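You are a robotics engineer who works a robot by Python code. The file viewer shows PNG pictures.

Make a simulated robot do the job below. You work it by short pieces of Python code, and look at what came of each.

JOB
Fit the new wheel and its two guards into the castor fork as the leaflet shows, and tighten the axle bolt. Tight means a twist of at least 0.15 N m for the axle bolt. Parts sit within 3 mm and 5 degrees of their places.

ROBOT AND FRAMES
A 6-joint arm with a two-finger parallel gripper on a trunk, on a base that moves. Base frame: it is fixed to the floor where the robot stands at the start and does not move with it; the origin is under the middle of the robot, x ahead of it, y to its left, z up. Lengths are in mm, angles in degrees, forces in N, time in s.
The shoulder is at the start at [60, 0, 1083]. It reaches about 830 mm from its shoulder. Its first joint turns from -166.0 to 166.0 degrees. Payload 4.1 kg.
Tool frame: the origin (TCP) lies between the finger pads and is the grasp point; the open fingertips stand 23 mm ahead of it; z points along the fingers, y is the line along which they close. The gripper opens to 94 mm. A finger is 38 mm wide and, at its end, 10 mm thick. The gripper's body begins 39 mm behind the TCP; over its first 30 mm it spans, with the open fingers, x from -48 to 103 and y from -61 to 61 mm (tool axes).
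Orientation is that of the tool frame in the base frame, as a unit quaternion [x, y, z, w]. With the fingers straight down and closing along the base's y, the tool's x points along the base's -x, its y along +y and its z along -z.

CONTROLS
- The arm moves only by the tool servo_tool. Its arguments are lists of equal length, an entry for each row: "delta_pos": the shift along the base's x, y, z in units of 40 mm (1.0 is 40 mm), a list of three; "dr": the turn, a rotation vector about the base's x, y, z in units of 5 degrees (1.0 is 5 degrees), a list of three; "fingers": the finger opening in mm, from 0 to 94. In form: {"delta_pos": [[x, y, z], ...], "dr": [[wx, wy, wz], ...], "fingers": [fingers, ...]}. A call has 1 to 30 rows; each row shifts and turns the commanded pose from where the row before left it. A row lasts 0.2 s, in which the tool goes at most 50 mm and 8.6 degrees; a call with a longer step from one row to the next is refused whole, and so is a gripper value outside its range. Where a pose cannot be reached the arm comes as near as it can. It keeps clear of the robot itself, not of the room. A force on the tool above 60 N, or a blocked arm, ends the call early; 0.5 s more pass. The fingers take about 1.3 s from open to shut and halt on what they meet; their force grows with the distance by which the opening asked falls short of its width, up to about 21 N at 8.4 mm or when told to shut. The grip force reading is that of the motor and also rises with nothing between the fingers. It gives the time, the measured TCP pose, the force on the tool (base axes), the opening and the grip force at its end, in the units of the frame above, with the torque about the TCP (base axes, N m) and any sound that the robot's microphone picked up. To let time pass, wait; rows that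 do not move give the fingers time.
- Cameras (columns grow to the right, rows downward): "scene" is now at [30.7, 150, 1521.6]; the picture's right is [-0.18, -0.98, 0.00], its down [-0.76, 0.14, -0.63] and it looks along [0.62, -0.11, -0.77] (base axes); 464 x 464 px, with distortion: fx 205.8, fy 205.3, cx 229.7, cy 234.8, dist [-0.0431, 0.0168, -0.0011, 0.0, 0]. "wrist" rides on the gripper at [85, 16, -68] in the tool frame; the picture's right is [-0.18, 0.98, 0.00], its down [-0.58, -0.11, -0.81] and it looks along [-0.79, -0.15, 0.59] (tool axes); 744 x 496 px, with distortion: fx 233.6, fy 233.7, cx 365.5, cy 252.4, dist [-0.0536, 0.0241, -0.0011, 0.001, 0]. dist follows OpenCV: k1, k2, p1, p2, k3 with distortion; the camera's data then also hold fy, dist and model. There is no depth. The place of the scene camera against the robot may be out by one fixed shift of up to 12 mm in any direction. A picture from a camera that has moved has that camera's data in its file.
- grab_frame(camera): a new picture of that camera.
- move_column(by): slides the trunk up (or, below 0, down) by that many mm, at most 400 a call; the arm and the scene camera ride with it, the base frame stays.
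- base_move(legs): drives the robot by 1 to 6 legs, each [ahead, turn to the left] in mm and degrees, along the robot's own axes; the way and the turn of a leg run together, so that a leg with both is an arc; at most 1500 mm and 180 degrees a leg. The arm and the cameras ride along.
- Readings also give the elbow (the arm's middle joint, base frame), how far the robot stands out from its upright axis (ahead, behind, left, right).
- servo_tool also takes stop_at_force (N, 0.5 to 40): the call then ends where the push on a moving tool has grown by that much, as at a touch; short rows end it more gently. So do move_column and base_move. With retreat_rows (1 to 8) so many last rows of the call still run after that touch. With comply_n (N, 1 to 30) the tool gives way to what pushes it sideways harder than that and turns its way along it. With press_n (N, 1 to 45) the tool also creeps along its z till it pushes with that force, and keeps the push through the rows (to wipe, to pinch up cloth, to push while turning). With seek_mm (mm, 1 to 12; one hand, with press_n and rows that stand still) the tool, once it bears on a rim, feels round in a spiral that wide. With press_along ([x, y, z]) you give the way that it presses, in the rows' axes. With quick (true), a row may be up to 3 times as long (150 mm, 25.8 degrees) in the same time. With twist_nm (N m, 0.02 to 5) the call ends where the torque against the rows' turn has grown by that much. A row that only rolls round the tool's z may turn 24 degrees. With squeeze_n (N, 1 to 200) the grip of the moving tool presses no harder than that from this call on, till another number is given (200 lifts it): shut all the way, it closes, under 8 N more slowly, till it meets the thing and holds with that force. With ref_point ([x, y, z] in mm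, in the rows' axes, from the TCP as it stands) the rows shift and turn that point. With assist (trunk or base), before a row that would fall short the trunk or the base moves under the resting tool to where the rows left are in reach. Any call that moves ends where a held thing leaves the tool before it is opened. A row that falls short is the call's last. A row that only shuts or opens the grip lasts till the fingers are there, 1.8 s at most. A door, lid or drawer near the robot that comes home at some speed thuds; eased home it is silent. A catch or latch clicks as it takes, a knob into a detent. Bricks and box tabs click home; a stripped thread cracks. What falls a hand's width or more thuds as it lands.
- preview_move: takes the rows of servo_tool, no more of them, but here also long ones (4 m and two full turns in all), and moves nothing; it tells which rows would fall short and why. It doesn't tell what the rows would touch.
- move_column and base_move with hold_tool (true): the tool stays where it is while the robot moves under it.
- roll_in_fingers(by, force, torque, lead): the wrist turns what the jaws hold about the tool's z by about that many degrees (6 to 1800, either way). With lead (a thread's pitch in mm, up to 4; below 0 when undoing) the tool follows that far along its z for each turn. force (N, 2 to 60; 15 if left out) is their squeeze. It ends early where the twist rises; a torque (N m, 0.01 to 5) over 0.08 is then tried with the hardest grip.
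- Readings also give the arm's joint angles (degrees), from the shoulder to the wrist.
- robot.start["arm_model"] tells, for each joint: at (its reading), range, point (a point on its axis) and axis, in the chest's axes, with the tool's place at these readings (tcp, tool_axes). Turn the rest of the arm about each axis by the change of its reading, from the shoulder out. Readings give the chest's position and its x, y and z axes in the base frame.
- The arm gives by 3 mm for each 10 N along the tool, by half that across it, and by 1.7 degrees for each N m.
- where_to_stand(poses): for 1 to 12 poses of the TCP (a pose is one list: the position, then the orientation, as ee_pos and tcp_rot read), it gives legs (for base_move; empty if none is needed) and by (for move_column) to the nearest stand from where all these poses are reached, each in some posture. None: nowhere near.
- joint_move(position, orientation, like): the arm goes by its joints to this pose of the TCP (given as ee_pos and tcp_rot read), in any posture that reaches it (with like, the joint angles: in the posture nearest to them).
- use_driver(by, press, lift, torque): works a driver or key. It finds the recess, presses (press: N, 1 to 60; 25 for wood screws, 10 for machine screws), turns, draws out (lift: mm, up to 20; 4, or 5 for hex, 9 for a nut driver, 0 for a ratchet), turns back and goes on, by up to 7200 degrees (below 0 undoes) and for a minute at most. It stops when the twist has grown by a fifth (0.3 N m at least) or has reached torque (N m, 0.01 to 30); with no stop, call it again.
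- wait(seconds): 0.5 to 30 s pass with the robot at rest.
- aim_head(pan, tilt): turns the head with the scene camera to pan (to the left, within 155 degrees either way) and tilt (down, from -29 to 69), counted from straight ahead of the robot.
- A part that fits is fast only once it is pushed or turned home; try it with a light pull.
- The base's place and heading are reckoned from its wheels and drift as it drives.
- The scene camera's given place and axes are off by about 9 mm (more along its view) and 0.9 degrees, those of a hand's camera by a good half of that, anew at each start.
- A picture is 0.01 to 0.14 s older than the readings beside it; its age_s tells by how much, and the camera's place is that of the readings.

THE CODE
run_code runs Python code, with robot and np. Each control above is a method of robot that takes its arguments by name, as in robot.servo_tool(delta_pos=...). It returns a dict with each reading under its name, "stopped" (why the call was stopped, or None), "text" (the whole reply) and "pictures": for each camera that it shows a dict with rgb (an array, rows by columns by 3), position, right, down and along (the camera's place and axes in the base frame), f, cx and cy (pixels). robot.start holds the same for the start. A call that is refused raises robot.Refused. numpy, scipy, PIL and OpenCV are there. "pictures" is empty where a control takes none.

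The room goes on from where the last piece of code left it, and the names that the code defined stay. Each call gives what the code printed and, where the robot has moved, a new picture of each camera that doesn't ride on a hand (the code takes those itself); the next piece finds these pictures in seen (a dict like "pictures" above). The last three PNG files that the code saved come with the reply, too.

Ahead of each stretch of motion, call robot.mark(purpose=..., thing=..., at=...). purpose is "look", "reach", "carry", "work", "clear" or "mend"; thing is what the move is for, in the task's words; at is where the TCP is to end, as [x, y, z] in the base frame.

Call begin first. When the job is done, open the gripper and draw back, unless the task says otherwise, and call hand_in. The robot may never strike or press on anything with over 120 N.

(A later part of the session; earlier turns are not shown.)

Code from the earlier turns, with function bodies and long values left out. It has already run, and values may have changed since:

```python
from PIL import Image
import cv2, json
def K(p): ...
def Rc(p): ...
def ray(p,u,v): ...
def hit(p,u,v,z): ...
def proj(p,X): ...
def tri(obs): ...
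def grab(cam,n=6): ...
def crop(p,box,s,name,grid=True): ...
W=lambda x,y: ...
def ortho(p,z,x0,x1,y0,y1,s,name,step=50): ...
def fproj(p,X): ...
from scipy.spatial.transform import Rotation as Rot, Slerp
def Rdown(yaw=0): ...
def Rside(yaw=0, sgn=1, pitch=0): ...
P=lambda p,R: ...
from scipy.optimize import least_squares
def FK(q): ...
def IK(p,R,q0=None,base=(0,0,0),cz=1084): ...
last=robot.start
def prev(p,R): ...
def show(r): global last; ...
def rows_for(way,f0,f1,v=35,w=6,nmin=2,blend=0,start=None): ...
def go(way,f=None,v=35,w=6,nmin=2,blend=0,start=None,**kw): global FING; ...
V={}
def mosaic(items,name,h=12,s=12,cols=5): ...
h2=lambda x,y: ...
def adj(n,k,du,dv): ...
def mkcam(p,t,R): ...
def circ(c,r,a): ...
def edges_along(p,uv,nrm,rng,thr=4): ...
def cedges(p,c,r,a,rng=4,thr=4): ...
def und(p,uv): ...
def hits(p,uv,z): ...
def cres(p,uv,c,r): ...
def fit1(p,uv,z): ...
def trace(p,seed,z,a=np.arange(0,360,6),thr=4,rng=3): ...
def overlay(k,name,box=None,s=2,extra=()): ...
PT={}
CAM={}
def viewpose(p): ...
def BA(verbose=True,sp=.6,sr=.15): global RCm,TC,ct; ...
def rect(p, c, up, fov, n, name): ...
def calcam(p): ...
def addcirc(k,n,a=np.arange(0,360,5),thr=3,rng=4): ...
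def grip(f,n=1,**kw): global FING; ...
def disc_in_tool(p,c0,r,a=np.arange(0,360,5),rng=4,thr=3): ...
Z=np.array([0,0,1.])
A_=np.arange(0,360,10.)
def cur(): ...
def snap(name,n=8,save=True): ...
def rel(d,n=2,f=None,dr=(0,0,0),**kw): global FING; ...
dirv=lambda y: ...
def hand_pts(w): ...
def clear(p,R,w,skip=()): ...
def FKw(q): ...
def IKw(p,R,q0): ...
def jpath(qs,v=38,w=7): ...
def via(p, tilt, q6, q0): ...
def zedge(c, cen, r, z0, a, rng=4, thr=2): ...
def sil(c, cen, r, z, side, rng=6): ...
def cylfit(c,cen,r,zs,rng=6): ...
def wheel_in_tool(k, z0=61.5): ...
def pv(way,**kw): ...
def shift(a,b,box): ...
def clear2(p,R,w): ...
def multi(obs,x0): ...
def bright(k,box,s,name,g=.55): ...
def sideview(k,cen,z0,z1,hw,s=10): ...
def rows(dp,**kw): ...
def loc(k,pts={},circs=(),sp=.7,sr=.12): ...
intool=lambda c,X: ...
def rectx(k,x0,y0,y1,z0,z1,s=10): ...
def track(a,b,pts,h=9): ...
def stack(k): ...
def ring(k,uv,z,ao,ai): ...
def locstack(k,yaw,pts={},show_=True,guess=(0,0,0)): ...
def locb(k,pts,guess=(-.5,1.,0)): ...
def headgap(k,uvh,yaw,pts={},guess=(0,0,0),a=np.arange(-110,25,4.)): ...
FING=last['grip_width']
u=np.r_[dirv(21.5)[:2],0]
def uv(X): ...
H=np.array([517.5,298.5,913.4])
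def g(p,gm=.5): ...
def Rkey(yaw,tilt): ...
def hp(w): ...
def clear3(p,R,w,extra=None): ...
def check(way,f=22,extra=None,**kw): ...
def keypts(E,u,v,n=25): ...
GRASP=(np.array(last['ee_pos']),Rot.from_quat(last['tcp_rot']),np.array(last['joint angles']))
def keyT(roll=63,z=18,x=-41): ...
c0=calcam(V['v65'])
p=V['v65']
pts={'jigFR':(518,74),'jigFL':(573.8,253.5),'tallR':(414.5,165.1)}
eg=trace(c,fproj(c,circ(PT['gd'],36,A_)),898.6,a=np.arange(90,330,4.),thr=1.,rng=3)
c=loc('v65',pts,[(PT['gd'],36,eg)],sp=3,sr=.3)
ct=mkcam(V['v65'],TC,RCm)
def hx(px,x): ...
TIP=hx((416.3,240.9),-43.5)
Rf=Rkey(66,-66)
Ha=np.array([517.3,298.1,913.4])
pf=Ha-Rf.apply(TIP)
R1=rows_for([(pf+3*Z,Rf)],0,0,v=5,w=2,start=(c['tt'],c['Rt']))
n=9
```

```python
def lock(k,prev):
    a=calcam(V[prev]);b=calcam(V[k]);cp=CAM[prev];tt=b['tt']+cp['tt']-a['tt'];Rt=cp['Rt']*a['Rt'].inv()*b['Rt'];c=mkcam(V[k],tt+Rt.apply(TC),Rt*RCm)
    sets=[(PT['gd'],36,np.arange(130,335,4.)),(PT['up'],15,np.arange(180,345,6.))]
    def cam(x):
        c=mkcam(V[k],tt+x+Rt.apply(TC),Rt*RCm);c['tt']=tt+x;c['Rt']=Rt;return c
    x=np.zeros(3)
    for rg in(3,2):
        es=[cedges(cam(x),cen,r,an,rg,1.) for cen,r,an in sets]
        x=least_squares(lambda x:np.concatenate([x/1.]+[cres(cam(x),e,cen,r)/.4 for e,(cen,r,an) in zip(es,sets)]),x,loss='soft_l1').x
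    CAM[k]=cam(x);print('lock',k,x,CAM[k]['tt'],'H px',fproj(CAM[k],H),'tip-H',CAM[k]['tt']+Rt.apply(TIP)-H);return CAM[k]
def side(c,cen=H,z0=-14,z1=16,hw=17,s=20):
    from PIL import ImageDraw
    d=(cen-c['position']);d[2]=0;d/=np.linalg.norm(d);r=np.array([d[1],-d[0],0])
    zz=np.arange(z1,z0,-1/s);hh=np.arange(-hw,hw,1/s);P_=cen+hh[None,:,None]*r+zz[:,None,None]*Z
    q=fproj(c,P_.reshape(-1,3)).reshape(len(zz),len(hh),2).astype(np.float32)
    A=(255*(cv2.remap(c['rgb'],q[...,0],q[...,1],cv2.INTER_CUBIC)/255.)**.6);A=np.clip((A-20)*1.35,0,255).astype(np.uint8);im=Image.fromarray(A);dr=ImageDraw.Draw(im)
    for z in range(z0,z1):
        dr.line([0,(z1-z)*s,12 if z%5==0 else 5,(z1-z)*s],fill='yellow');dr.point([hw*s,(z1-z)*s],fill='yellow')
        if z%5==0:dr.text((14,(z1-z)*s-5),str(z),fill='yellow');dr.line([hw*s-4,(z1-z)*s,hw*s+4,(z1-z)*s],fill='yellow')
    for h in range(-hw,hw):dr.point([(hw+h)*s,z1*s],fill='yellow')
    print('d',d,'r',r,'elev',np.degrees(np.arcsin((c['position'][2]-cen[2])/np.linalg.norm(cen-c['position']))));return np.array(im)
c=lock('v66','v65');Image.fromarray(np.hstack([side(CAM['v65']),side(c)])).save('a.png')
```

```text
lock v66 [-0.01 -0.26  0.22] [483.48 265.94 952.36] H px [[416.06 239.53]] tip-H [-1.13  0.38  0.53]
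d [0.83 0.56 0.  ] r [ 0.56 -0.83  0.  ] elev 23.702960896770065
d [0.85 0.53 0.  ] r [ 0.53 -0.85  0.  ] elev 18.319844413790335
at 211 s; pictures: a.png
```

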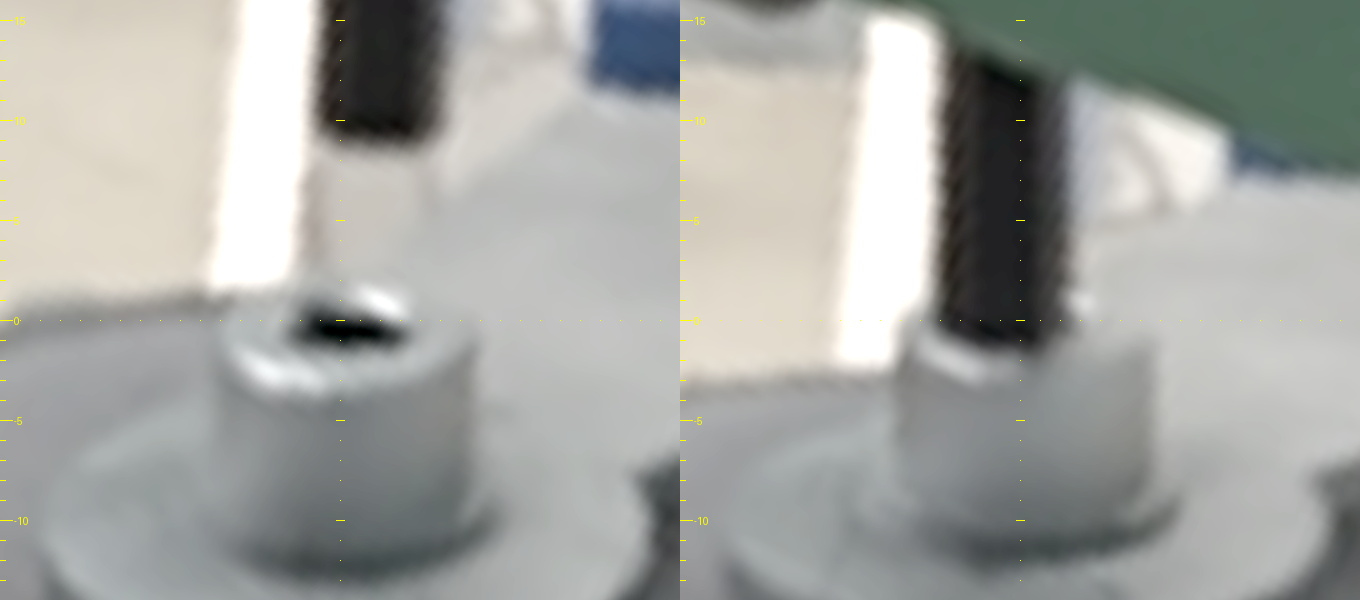

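```python
r_=np.array([.53,-.85,0]);d_=np.array([.85,.53,0])
rows([.65*r_,.65*r_-.2*Z]+[-.7*Z]*8,stop_at_force=4);snap('v67',16);c=lock('v67','v66');Image.fromarray(np.hstack([side(CAM['v66']),side(c)])).save('a.png')
```

```text
t 212.6 stop: stopped in row 6: the force on the tool changed by as much as was asked; the commanded pose now lies on the row's line, as far along as the tool got pos [484.0, 265.7, 954.7] rot [-0.454, 0.702, -0.459, 0.3] F [0.0, -0.9, 0.5] M [0.02, 0.0, 0.02] w 5.6 gf 21.1 q [-50.3, 40.6, 0.0, 109.1, -90.8, 62.0, 56.9] chest [-0.7, -0.2, 1084.5]
   > joints allow a turn about the tool's z of: [110.0, -220.0]
   > stopped in row 6: the force on the tool changed by as much as was asked; the commanded pose now lies on the row's line, as far along as the tool got
lock v67 [-0.01  0.16  0.04] [483.83 264.22 952.1 ] H px [[417.03 241.85]] tip-H [-0.53 -1.29  0.53]
d [0.85 0.53 0.  ] r [ 0.53 -0.85  0.  ] elev 18.319844413790335
d [0.84 0.54 0.  ] r [ 0.54 -0.84  0.  ] elev 17.96307020533254
at 213 s; pictures: scene, v67.png, a.png
```

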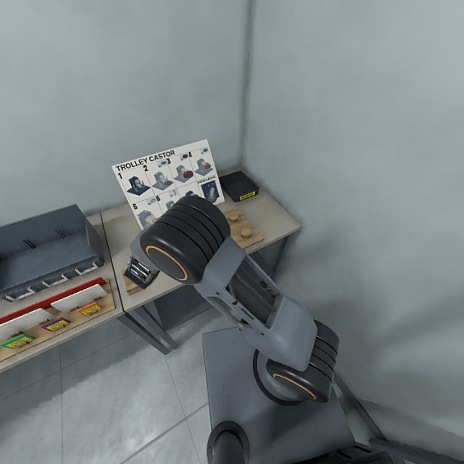

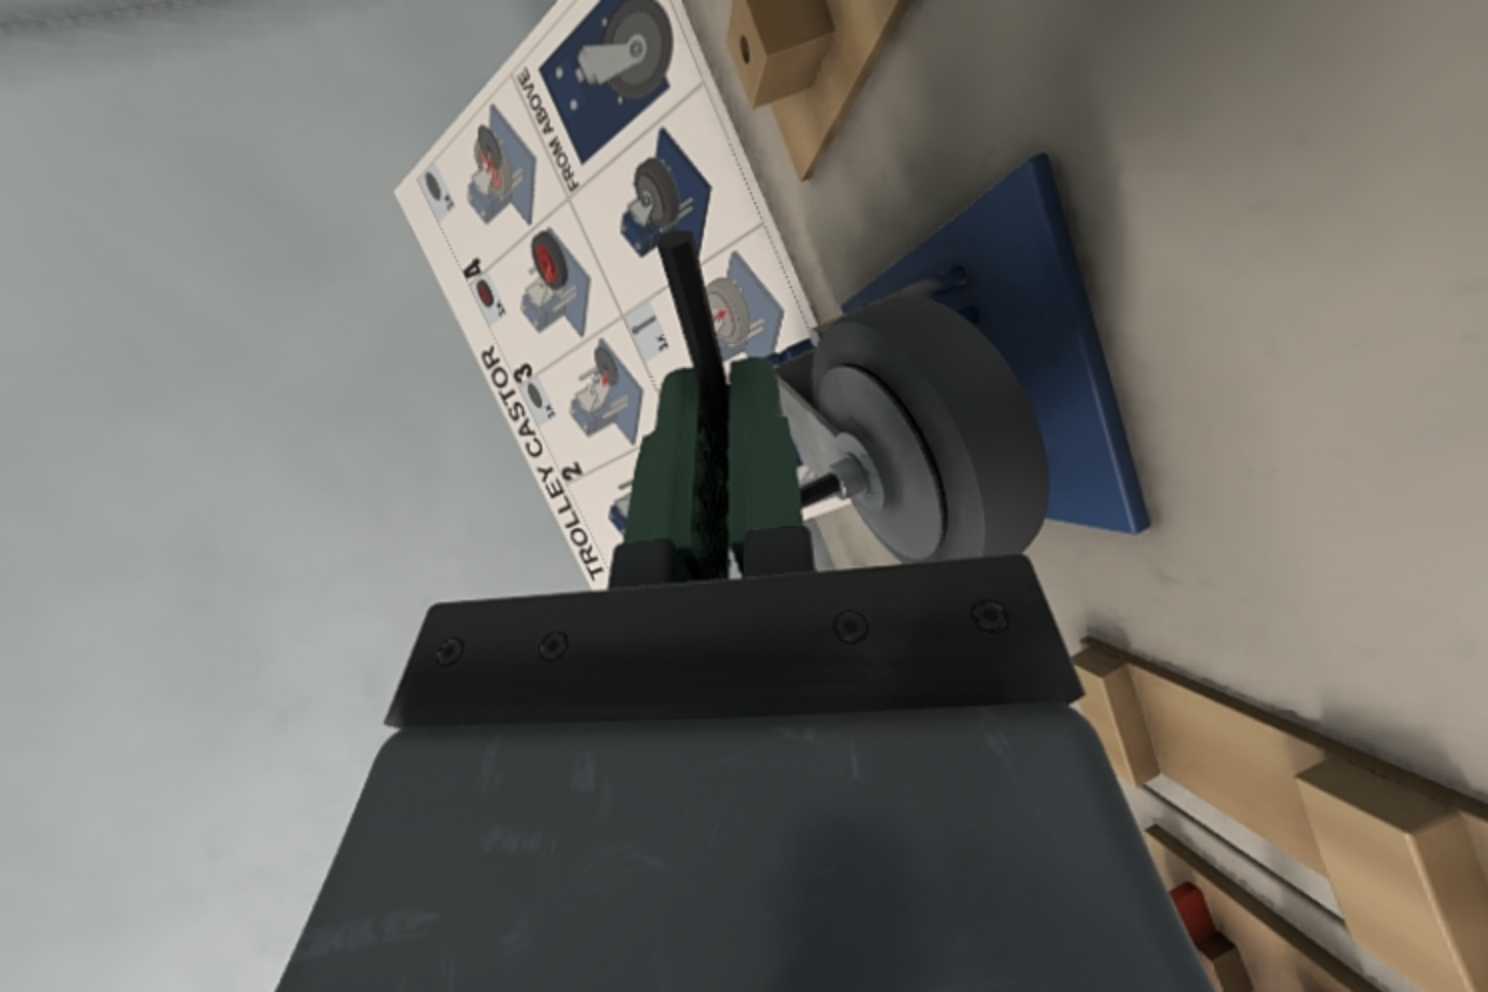

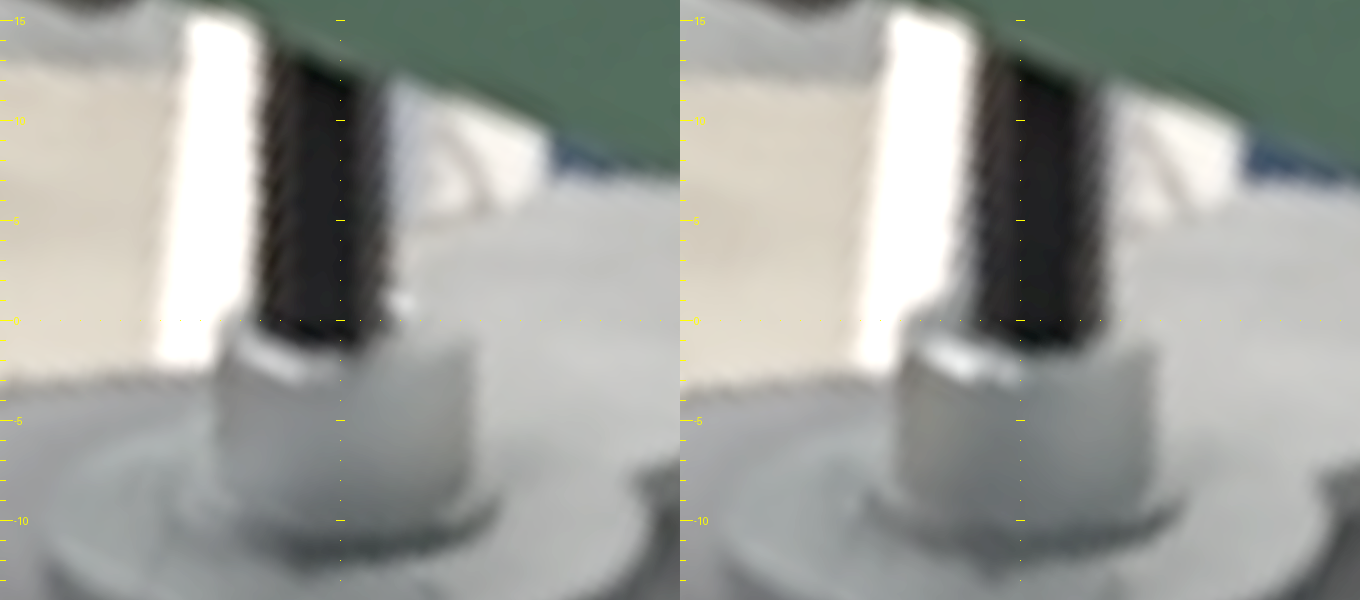

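```python
robot.mark(purpose='work',thing='hex key into the axle bolt',at=(np.array(last['ee_pos'])-[0,0,4]).tolist())
rows([[0,0,0]]*3,press_n=5,press_along=[0,0,-1],seek_mm=2);snap('v68',16,False);c=lock('v68','v67');Image.fromarray(np.hstack([side(CAM['v67']),side(c)])).save('a.png');bright('v68',(300,100,480,290),5,'b.png',.6)
```

```text
t 220.6 stop: stopped in row 3: it sank and bears again, or is held from two sides; the commanded pose is now the measured one pos [485.0, 268.4, 949.0] rot [-0.452, 0.701, -0.461, 0.304] F [0.4, -3.2, 1.0] M [-0.05, 0.04, 0.02] w 5.6 gf 20.9 q [-50.5, 41.7, 0.0, 108.5, -91.4, 62.4, 57.8] chest [-0.7, -0.6, 1084.4]
   > mean force: [0.22, -0.9, 4.44]
   > joints allow a turn about the tool's z of: [110.0, -230.0]
   > the tool went since the first touch: [0.3, 2.6, -4.8]
   > stopped in row 3: it sank and bears again, or is held from two sides; the commanded pose is now the measured one
lock v68 [-0.82  0.21 -0.75] [485.18 267.12 946.83] H px [[410.65 241.97]] tip-H [ 0.98  1.81 -4.43]
d [0.84 0.54 0.  ] r [ 0.54 -0.84  0.  ] elev 17.96307020533254
d [0.85 0.53 0.  ] r [ 0.53 -0.85  0.  ] elev 16.159308252897336
at 221 s; pictures: scene, a.png, b.png
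```

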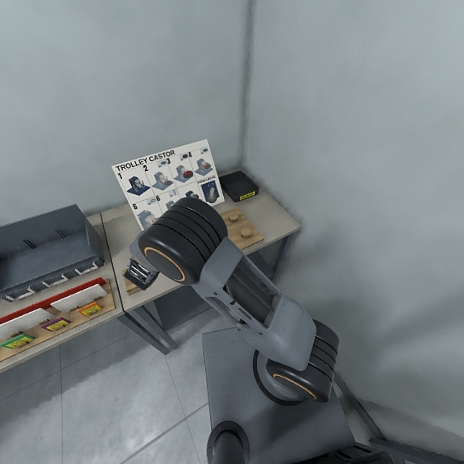

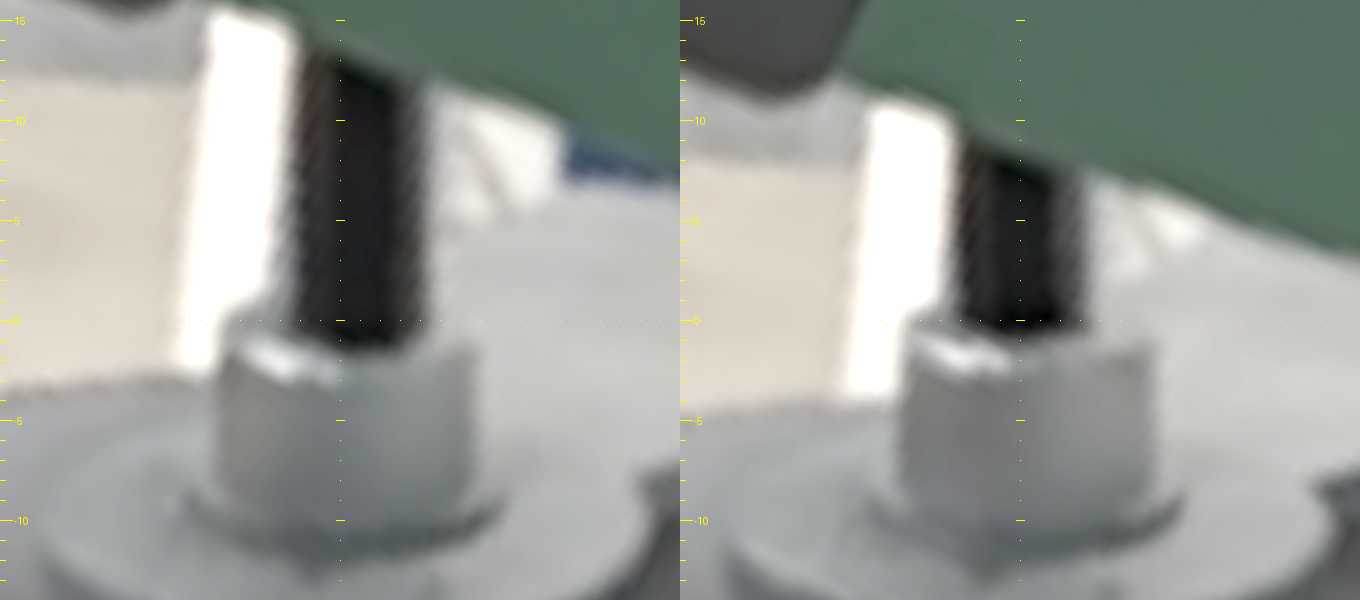

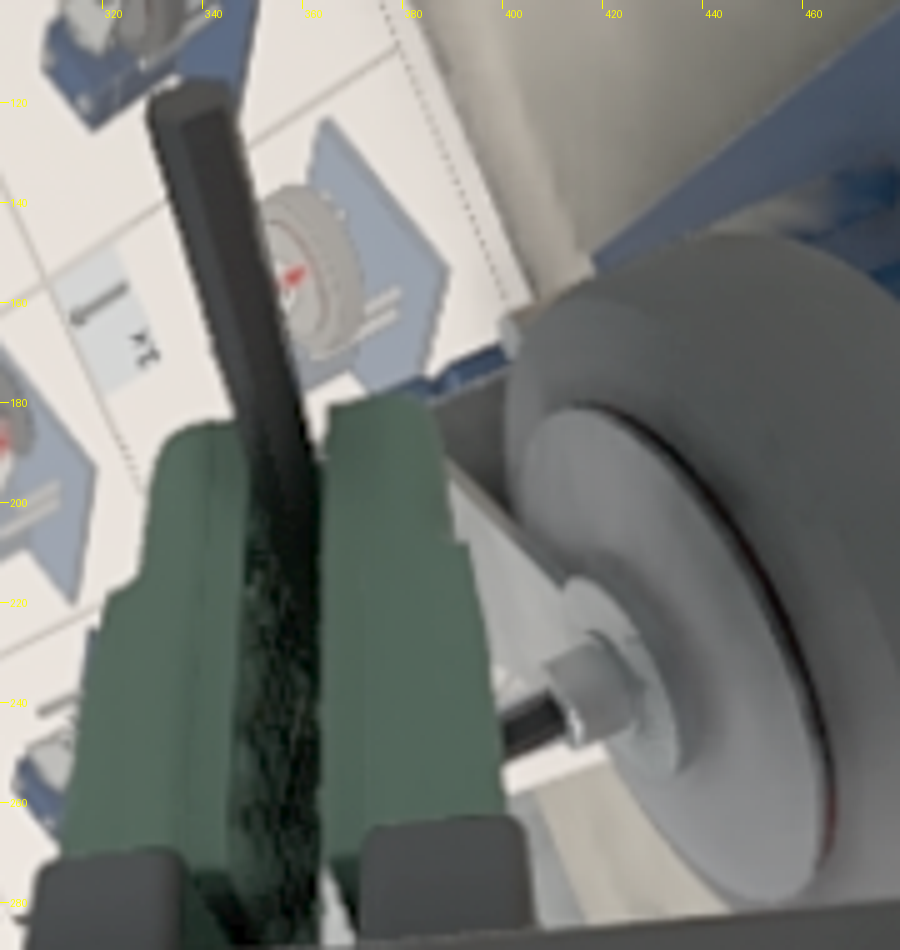

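```python
REFT=intool(c,H-2.5*Z)-.6*np.array([-1.5,-.3,2.5])
def refp():return Rot.from_quat(last['tcp_rot']).apply(REFT)
def mb():
    F=np.array(last['ft_force']);M=np.array(last['moment']);x=Rot.from_quat(last['tcp_rot']).apply([-1,0,0]);print('about bolt',M-np.cross(refp()/1000,F),'yaw',round(np.degrees(np.arctan2(x[1],x[0])),1))
def turn(angs,dz=0,**kw):
    n=len(angs);show(robot.servo_tool(delta_pos=[[0,0,dz/40]]+[[0,0,0]]*(n-1),dr=[[0,0,a/5] for a in angs],fingers=[FING]*n,ref_point=refp().tolist(),**kw));mb()
mb();P0=np.array(last['ee_pos'])
robot.mark(purpose='work',thing='axle bolt',at=(P0+refp()-Rot.from_euler('z',-15,degrees=True).apply(refp())).tolist())
turn([-1.]*18,dz=-.5,twist_nm=.3)
snap('v69',16,False);c=lock('v69','v68');Image.fromarray(np.hstack([side(CAM['v68']),side(c)])).save('a.png');bright('v69',(300,100,480,290),5,'b.png',.6)
```

```text
about bolt [0.03 0.09 0.13] yaw 66.0
t 227.8 stop: stopped in row 18: the torque grew by the amount asked; the commanded pose is now the measured one pos [480.3, 277.3, 949.2] rot [-0.356, 0.753, -0.501, 0.234] F [1.3, -2.4, 1.5] M [-0.07, 0.04, 0.04] w 5.6 gf 21.3 q [-52.3, 47.2, 0.0, 96.7, -74.4, 72.8, 51.6] chest [-0.6, -0.4, 1084.4]
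   > joints allow a turn about the tool's z of: [120.0, -220.0]
   > stopped in row 18: the torque grew by the amount asked; the commanded pose is now the measured one
about bolt [-0.02  0.14  0.16] yaw 50.4
lock v69 [0.41 1.31 0.58] [479.08 276.11 947.61] H px [[412.23 243.71]] tip-H [ 2.38  0.13 -4.16]
d [0.85 0.53 0.  ] r [ 0.53 -0.85  0.  ] elev 16.159308252897336
d [0.96 0.29 0.  ] r [ 0.29 -0.96  0.  ] elev 16.827111225669228
at 228 s; pictures: scene, a.png, b.png
```

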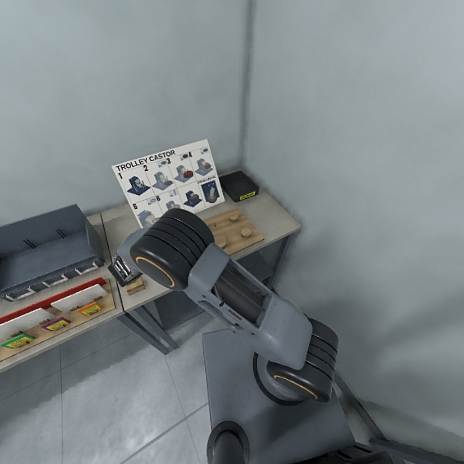

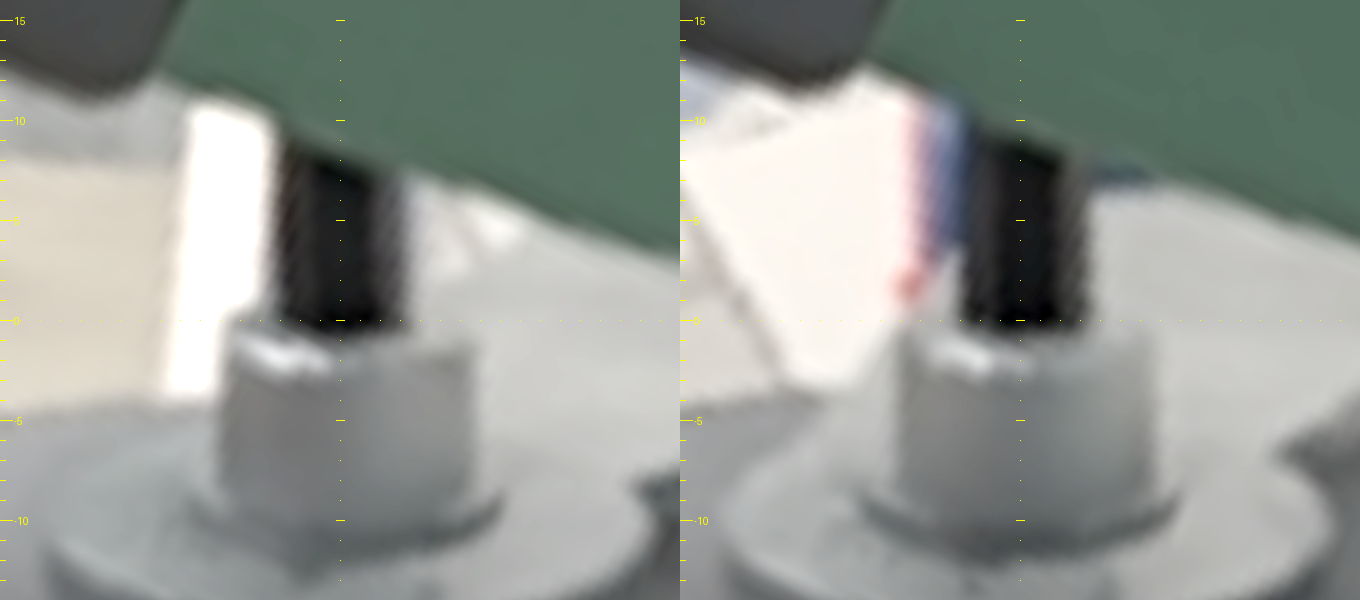

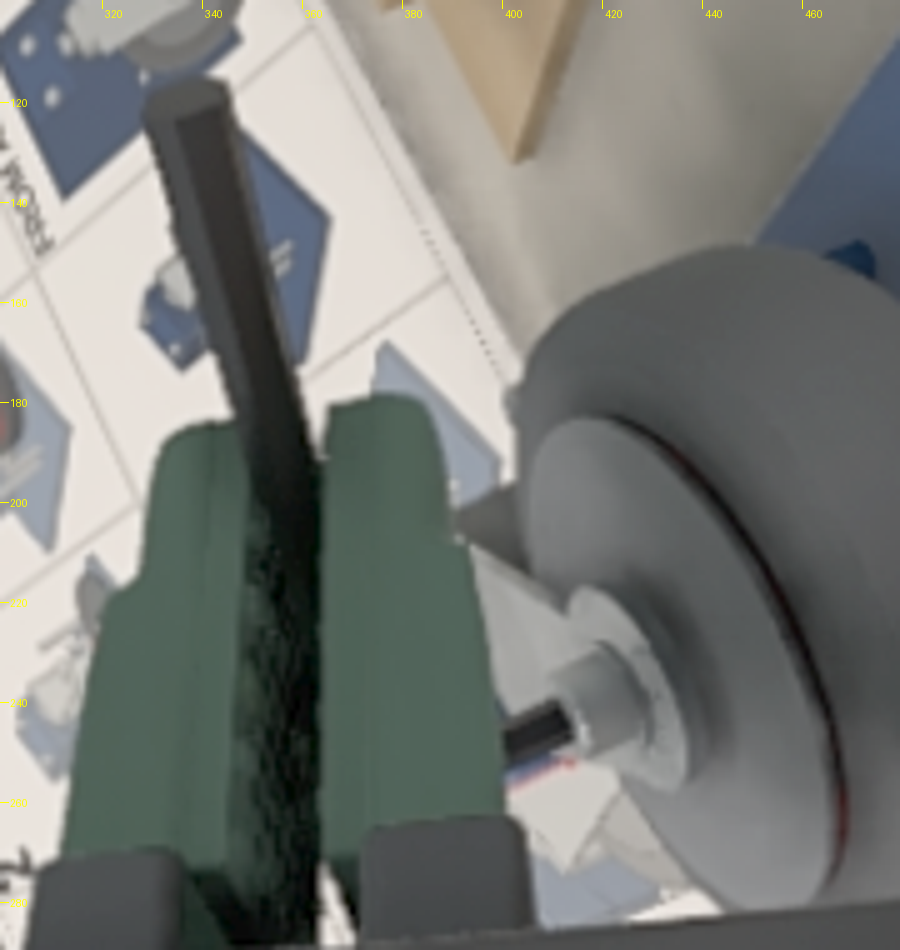

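```python
turn([-.8,-.8,-.6,0,0,0],dz=-.3,twist_nm=.5)
rr=robot.grab_frame(camera='wrist');print([k for k in rr if k!='pictures'])
snap('v70',16,False);c=lock('v70','v69');Image.fromarray(np.hstack([side(CAM['v69']),side(c)])).save('a.png');bright('v70',(300,100,480,290),5,'b.png',.6)
```

```text
t 229.4 stop: None pos [479.3, 277.4, 948.3] rot [-0.346, 0.757, -0.506, 0.225] F [1.5, -3.8, 3.3] M [-0.18, 0.21, 0.29] w 5.6 gf 20.7 q [-52.4, 47.9, 0.0, 95.2, -72.9, 74.2, 51.0] chest [-0.6, -0.6, 1084.5]
   > mean force: [0.88, -4.2, 3.07]
   > joints allow a turn about the tool's z of: [120.0, -220.0]
about bolt [-0.11  0.39  0.47] yaw 48.8
['stopped', 'text', 'taken']
lock v70 [ 1.04 -1.42 -0.31] [479.41 277.04 947.41] H px [[412.38 244.41]] tip-H [ 3.24 -0.21 -4.51]
d [0.96 0.29 0.  ] r [ 0.29 -0.96  0.  ] elev 16.827111225669228
d [0.96 0.26 0.  ] r [ 0.26 -0.96  0.  ] elev 16.920625016620118
at 229 s; pictures: scene, a.png, b.png
```

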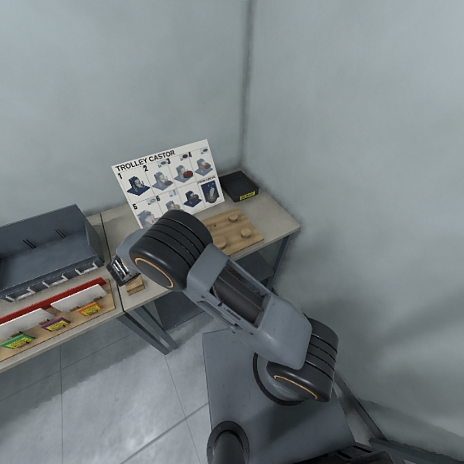

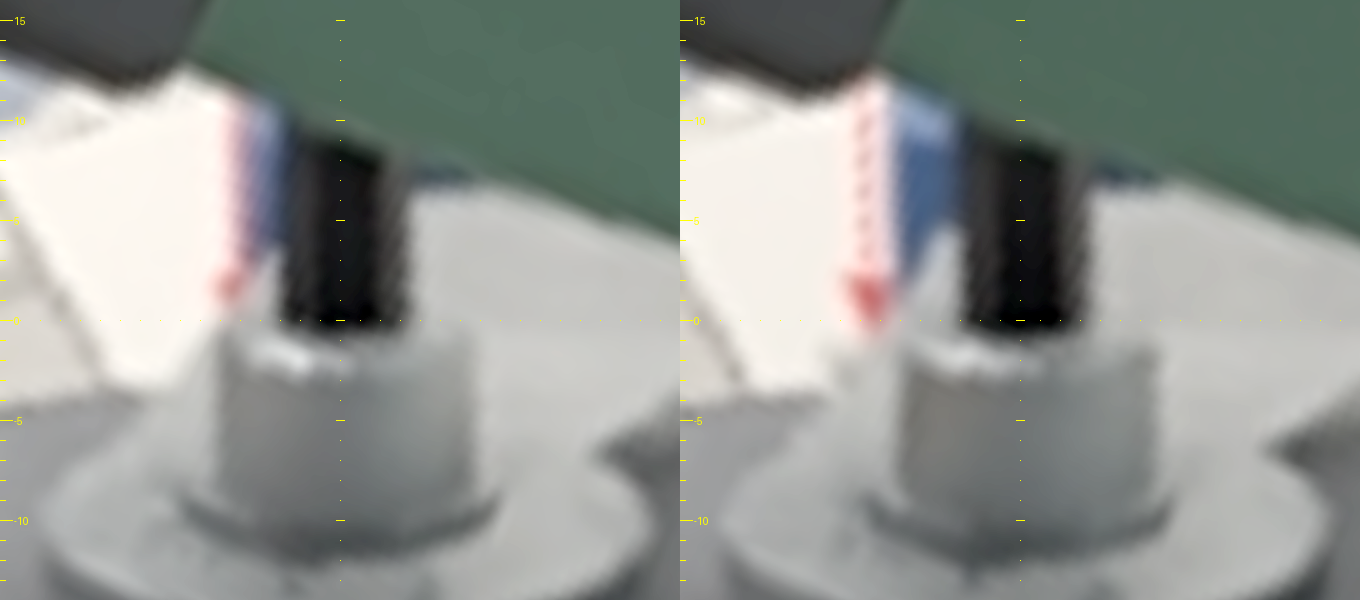

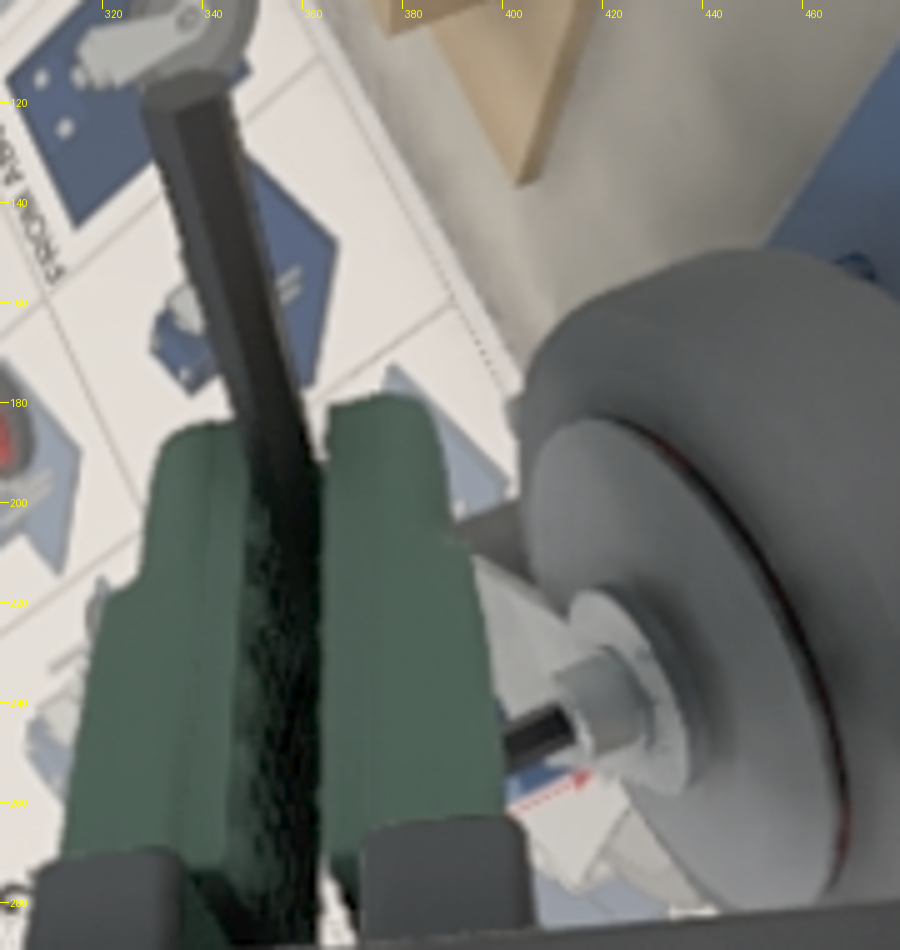

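```python
P0=np.array(last['ee_pos']);robot.mark(purpose='clear',thing='hex key out of the axle bolt',at=(P0+[0,-3,14]).tolist())
dp=[[0,-.2,.3],[0,-.2,.3],[0,0,.6],[0,0,1.5],[0,0,2],[0,0,2.5],[0,0,3.5],[0,0,4]];an=[1.5,1.5,1,0,0,0,0,0]
show(robot.servo_tool(delta_pos=(np.array(dp)/40).tolist(),dr=[[0,0,a/5] for a in an],fingers=[0]*8,ref_point=refp().tolist(),stop_at_force=11));mb()
snap('v71',16);c=lock('v71','v70');Image.fromarray(np.hstack([side(CAM['v65']),side(c)])).save('a.png')
mosaic([(g(V[k],.6),*px) for px in[(337.2,119.6),(414,242)] for k in('v64','v65','v71')],'b.png',h=16,s=12,cols=3)
```

```text
t 231.4 stop: None pos [480.9, 275.4, 962.7] rot [-0.369, 0.747, -0.498, 0.241] F [-0.2, 0.7, 0.3] M [0.0, 0.01, 0.01] w 5.6 gf 20.8 q [-52.2, 44.5, 0.0, 98.6, -75.8, 72.0, 50.5] chest [-0.6, -0.2, 1084.5]
   > joints allow a turn about the tool's z of: [120.0, -220.0]
about bolt [-0.03  0.01 -0.02] yaw 52.3
lock v71 [-0.23 -0.11  0.46] [480.33 275.43 962.46] H px [[431.44 234.16]] tip-H [ 2.87  0.73 10.67]
d [0.83 0.56 0.  ] r [ 0.56 -0.83  0.  ] elev 23.702960896770065
d [0.95 0.32 0.  ] r [ 0.32 -0.95  0.  ] elev 21.82363209175048
at 231 s; pictures: scene, v71.png, a.png, b.png
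```

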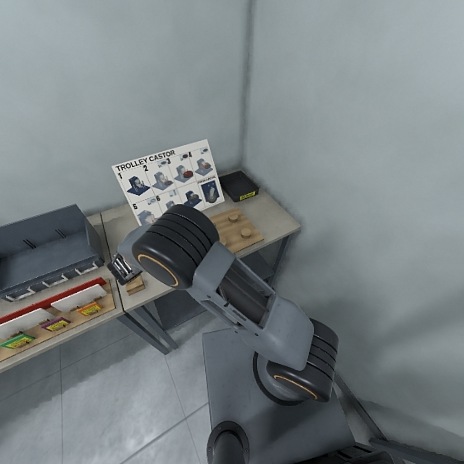

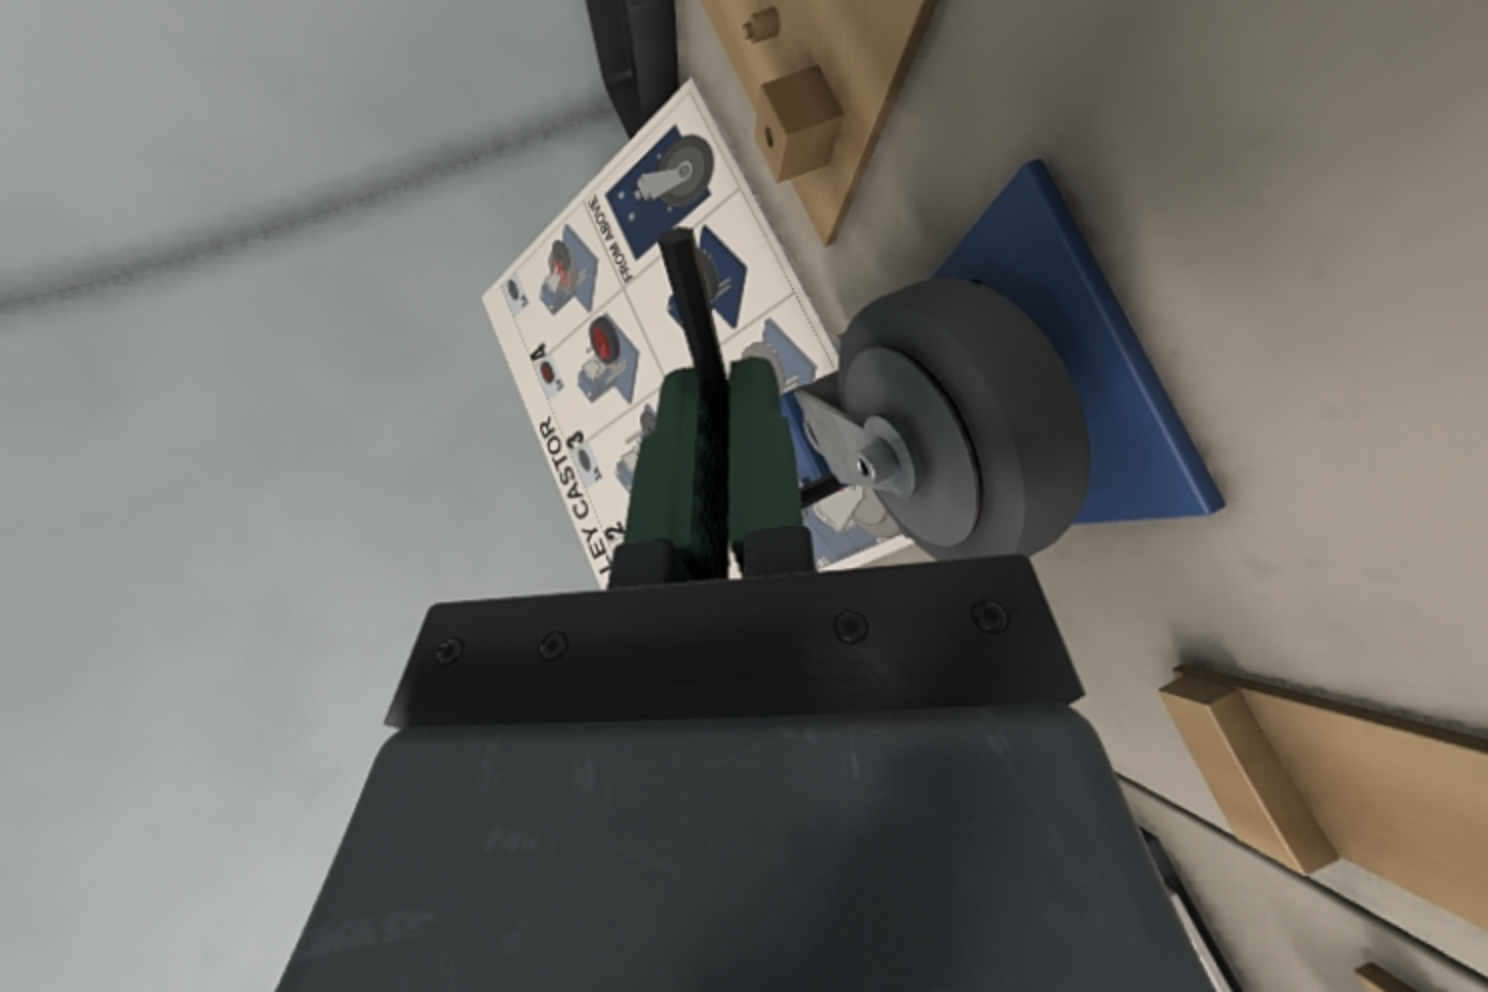

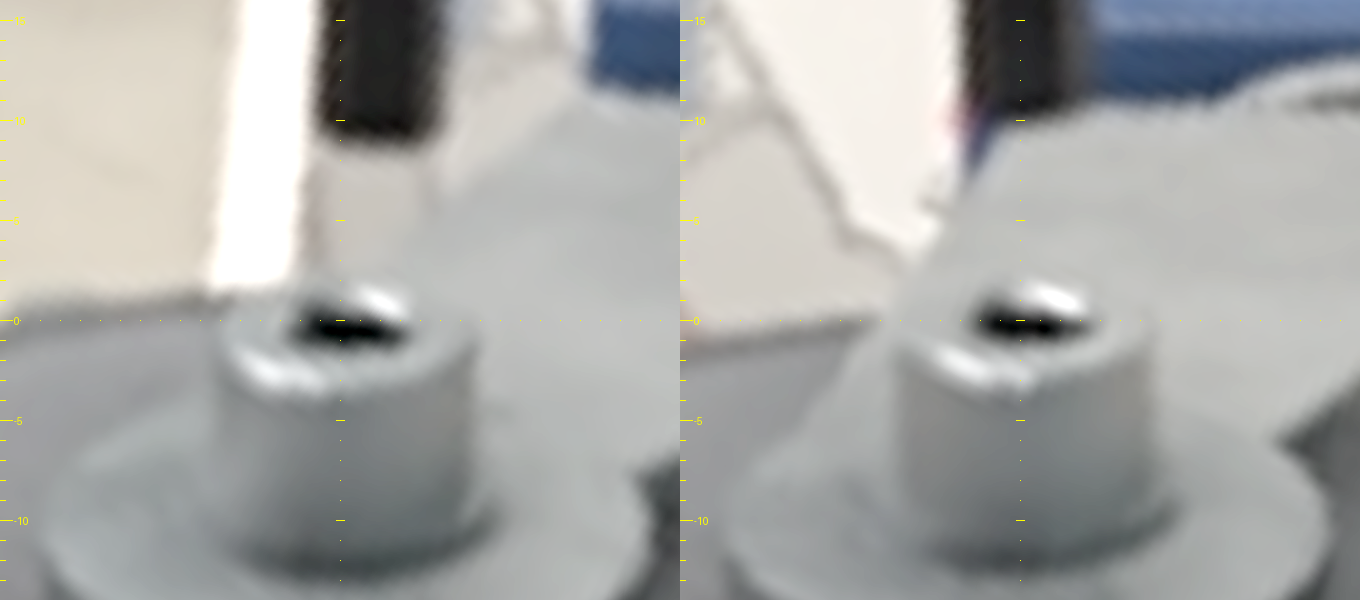

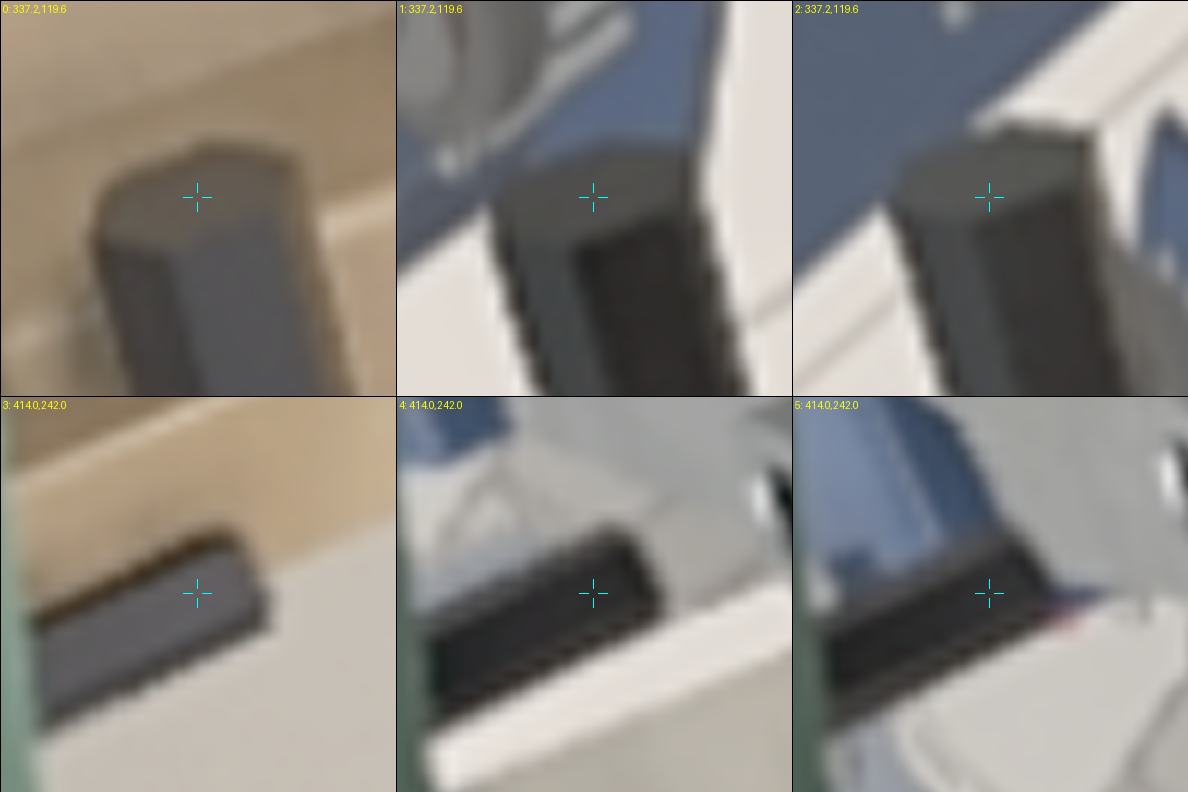

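```python
c64=calcam(V['v64']);Pr=.6*c64['tt']+.4*GRASP[0];Rr=Rot.concatenate([c64['Rt'],GRASP[1]]).mean();p0,R0=cur();S=Slerp([0,1],Rot.concatenate([R0,Rr]))
way=[([472,315,970],S(.3)),([455,390,940],S(.75)),(Pr+[0,0,34],S(.98)),(Pr+[0,0,9],Rr)]
check(way,f=6,extra=keyT(66,18,-43),w=6.5,blend=2)
robot.mark(purpose='carry',thing='hex key back to its stand',at=Pr.tolist())
go(way,w=6.5,blend=2);snap('v72');print(calcam(V['v72'])['tt']-c64['tt'])
```

```text
18 [('head', 10.5), ('head', 11.2), ('head', 17.0), ('leg', 25.6), ('guard', 29.1), ('wheel', 31.3), ('wheel', 34.1), ('wheel', 39.7), ('wheel', 39.7), ('wheel', 38.1), ('wheel', 39.8), ('wheel', 45.0), ('wheel', 51.7), ('wheel', 56.2), ('wheel', 39.8), ('wheel', 25.4), ('wheel', 19.7), ('wheel', 14.5)]
every row is in reach
t 235.4 stop: None pos [448.4, 413.3, 863.8] rot [-0.178, 0.962, 0.204, -0.042] F [0.0, 0.2, -0.6] M [0.01, -0.03, -0.01] w 5.6 gf 21.0 q [-39.8, 54.3, 0.0, 79.9, 34.4, 43.3, -5.9] chest [-0.4, -0.1, 1084.5]
   > joints allow a turn about the tool's z of: [170.0, -160.0]
[0.42 1.69 8.66]
at 235 s; pictures: scene, v72.png
```

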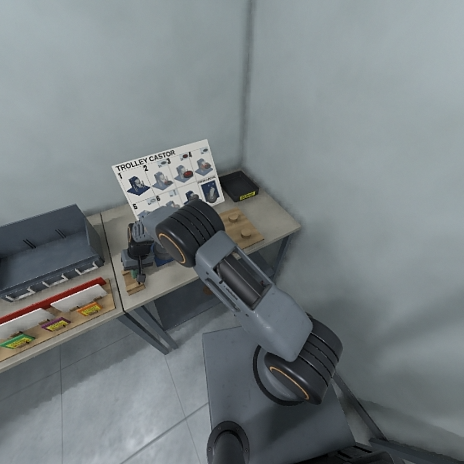

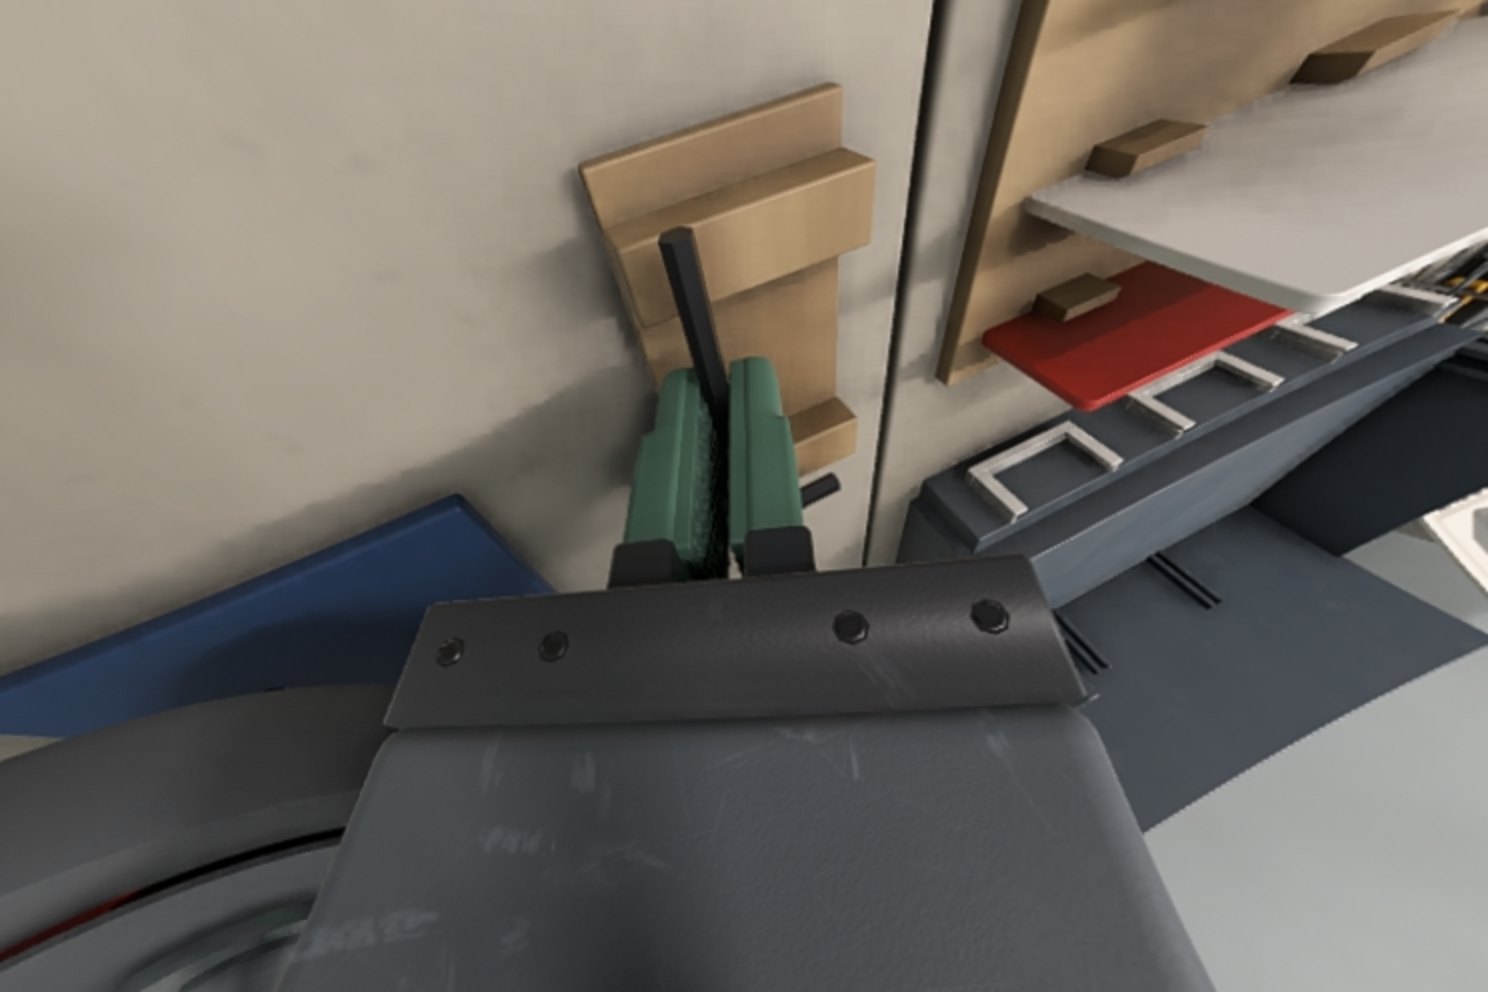

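```python
rows([-1.2*u-2.5*Z,-1.2*u-2.5*Z,-1.5*Z]+[-.9*Z]*6,stop_at_force=2.5);snap('v73');print(calcam(V['v73'])['tt']-c64['tt'])
```

```text
t 237.6 stop: stopped in row 8: the force on the tool changed by as much as was asked; the commanded pose now lies on the row's line, as far along as the tool got pos [447.6, 413.1, 856.4] rot [-0.178, 0.962, 0.204, -0.042] F [0.4, 0.1, 0.4] M [0.01, 0.03, 0.0] w 5.6 gf 20.6 q [-39.8, 54.9, 0.0, 80.3, 34.9, 42.5, -6.7] chest [-0.6, -0.2, 1084.5]
   > joints allow a turn about the tool's z of: [180.0, -160.0]
   > stopped in row 8: the force on the tool changed by as much as was asked; the commanded pose now lies on the row's line, as far along as the tool got
[-2.69 -0.38 -0.05]
at 238 s; pictures: scene, v73.png
```

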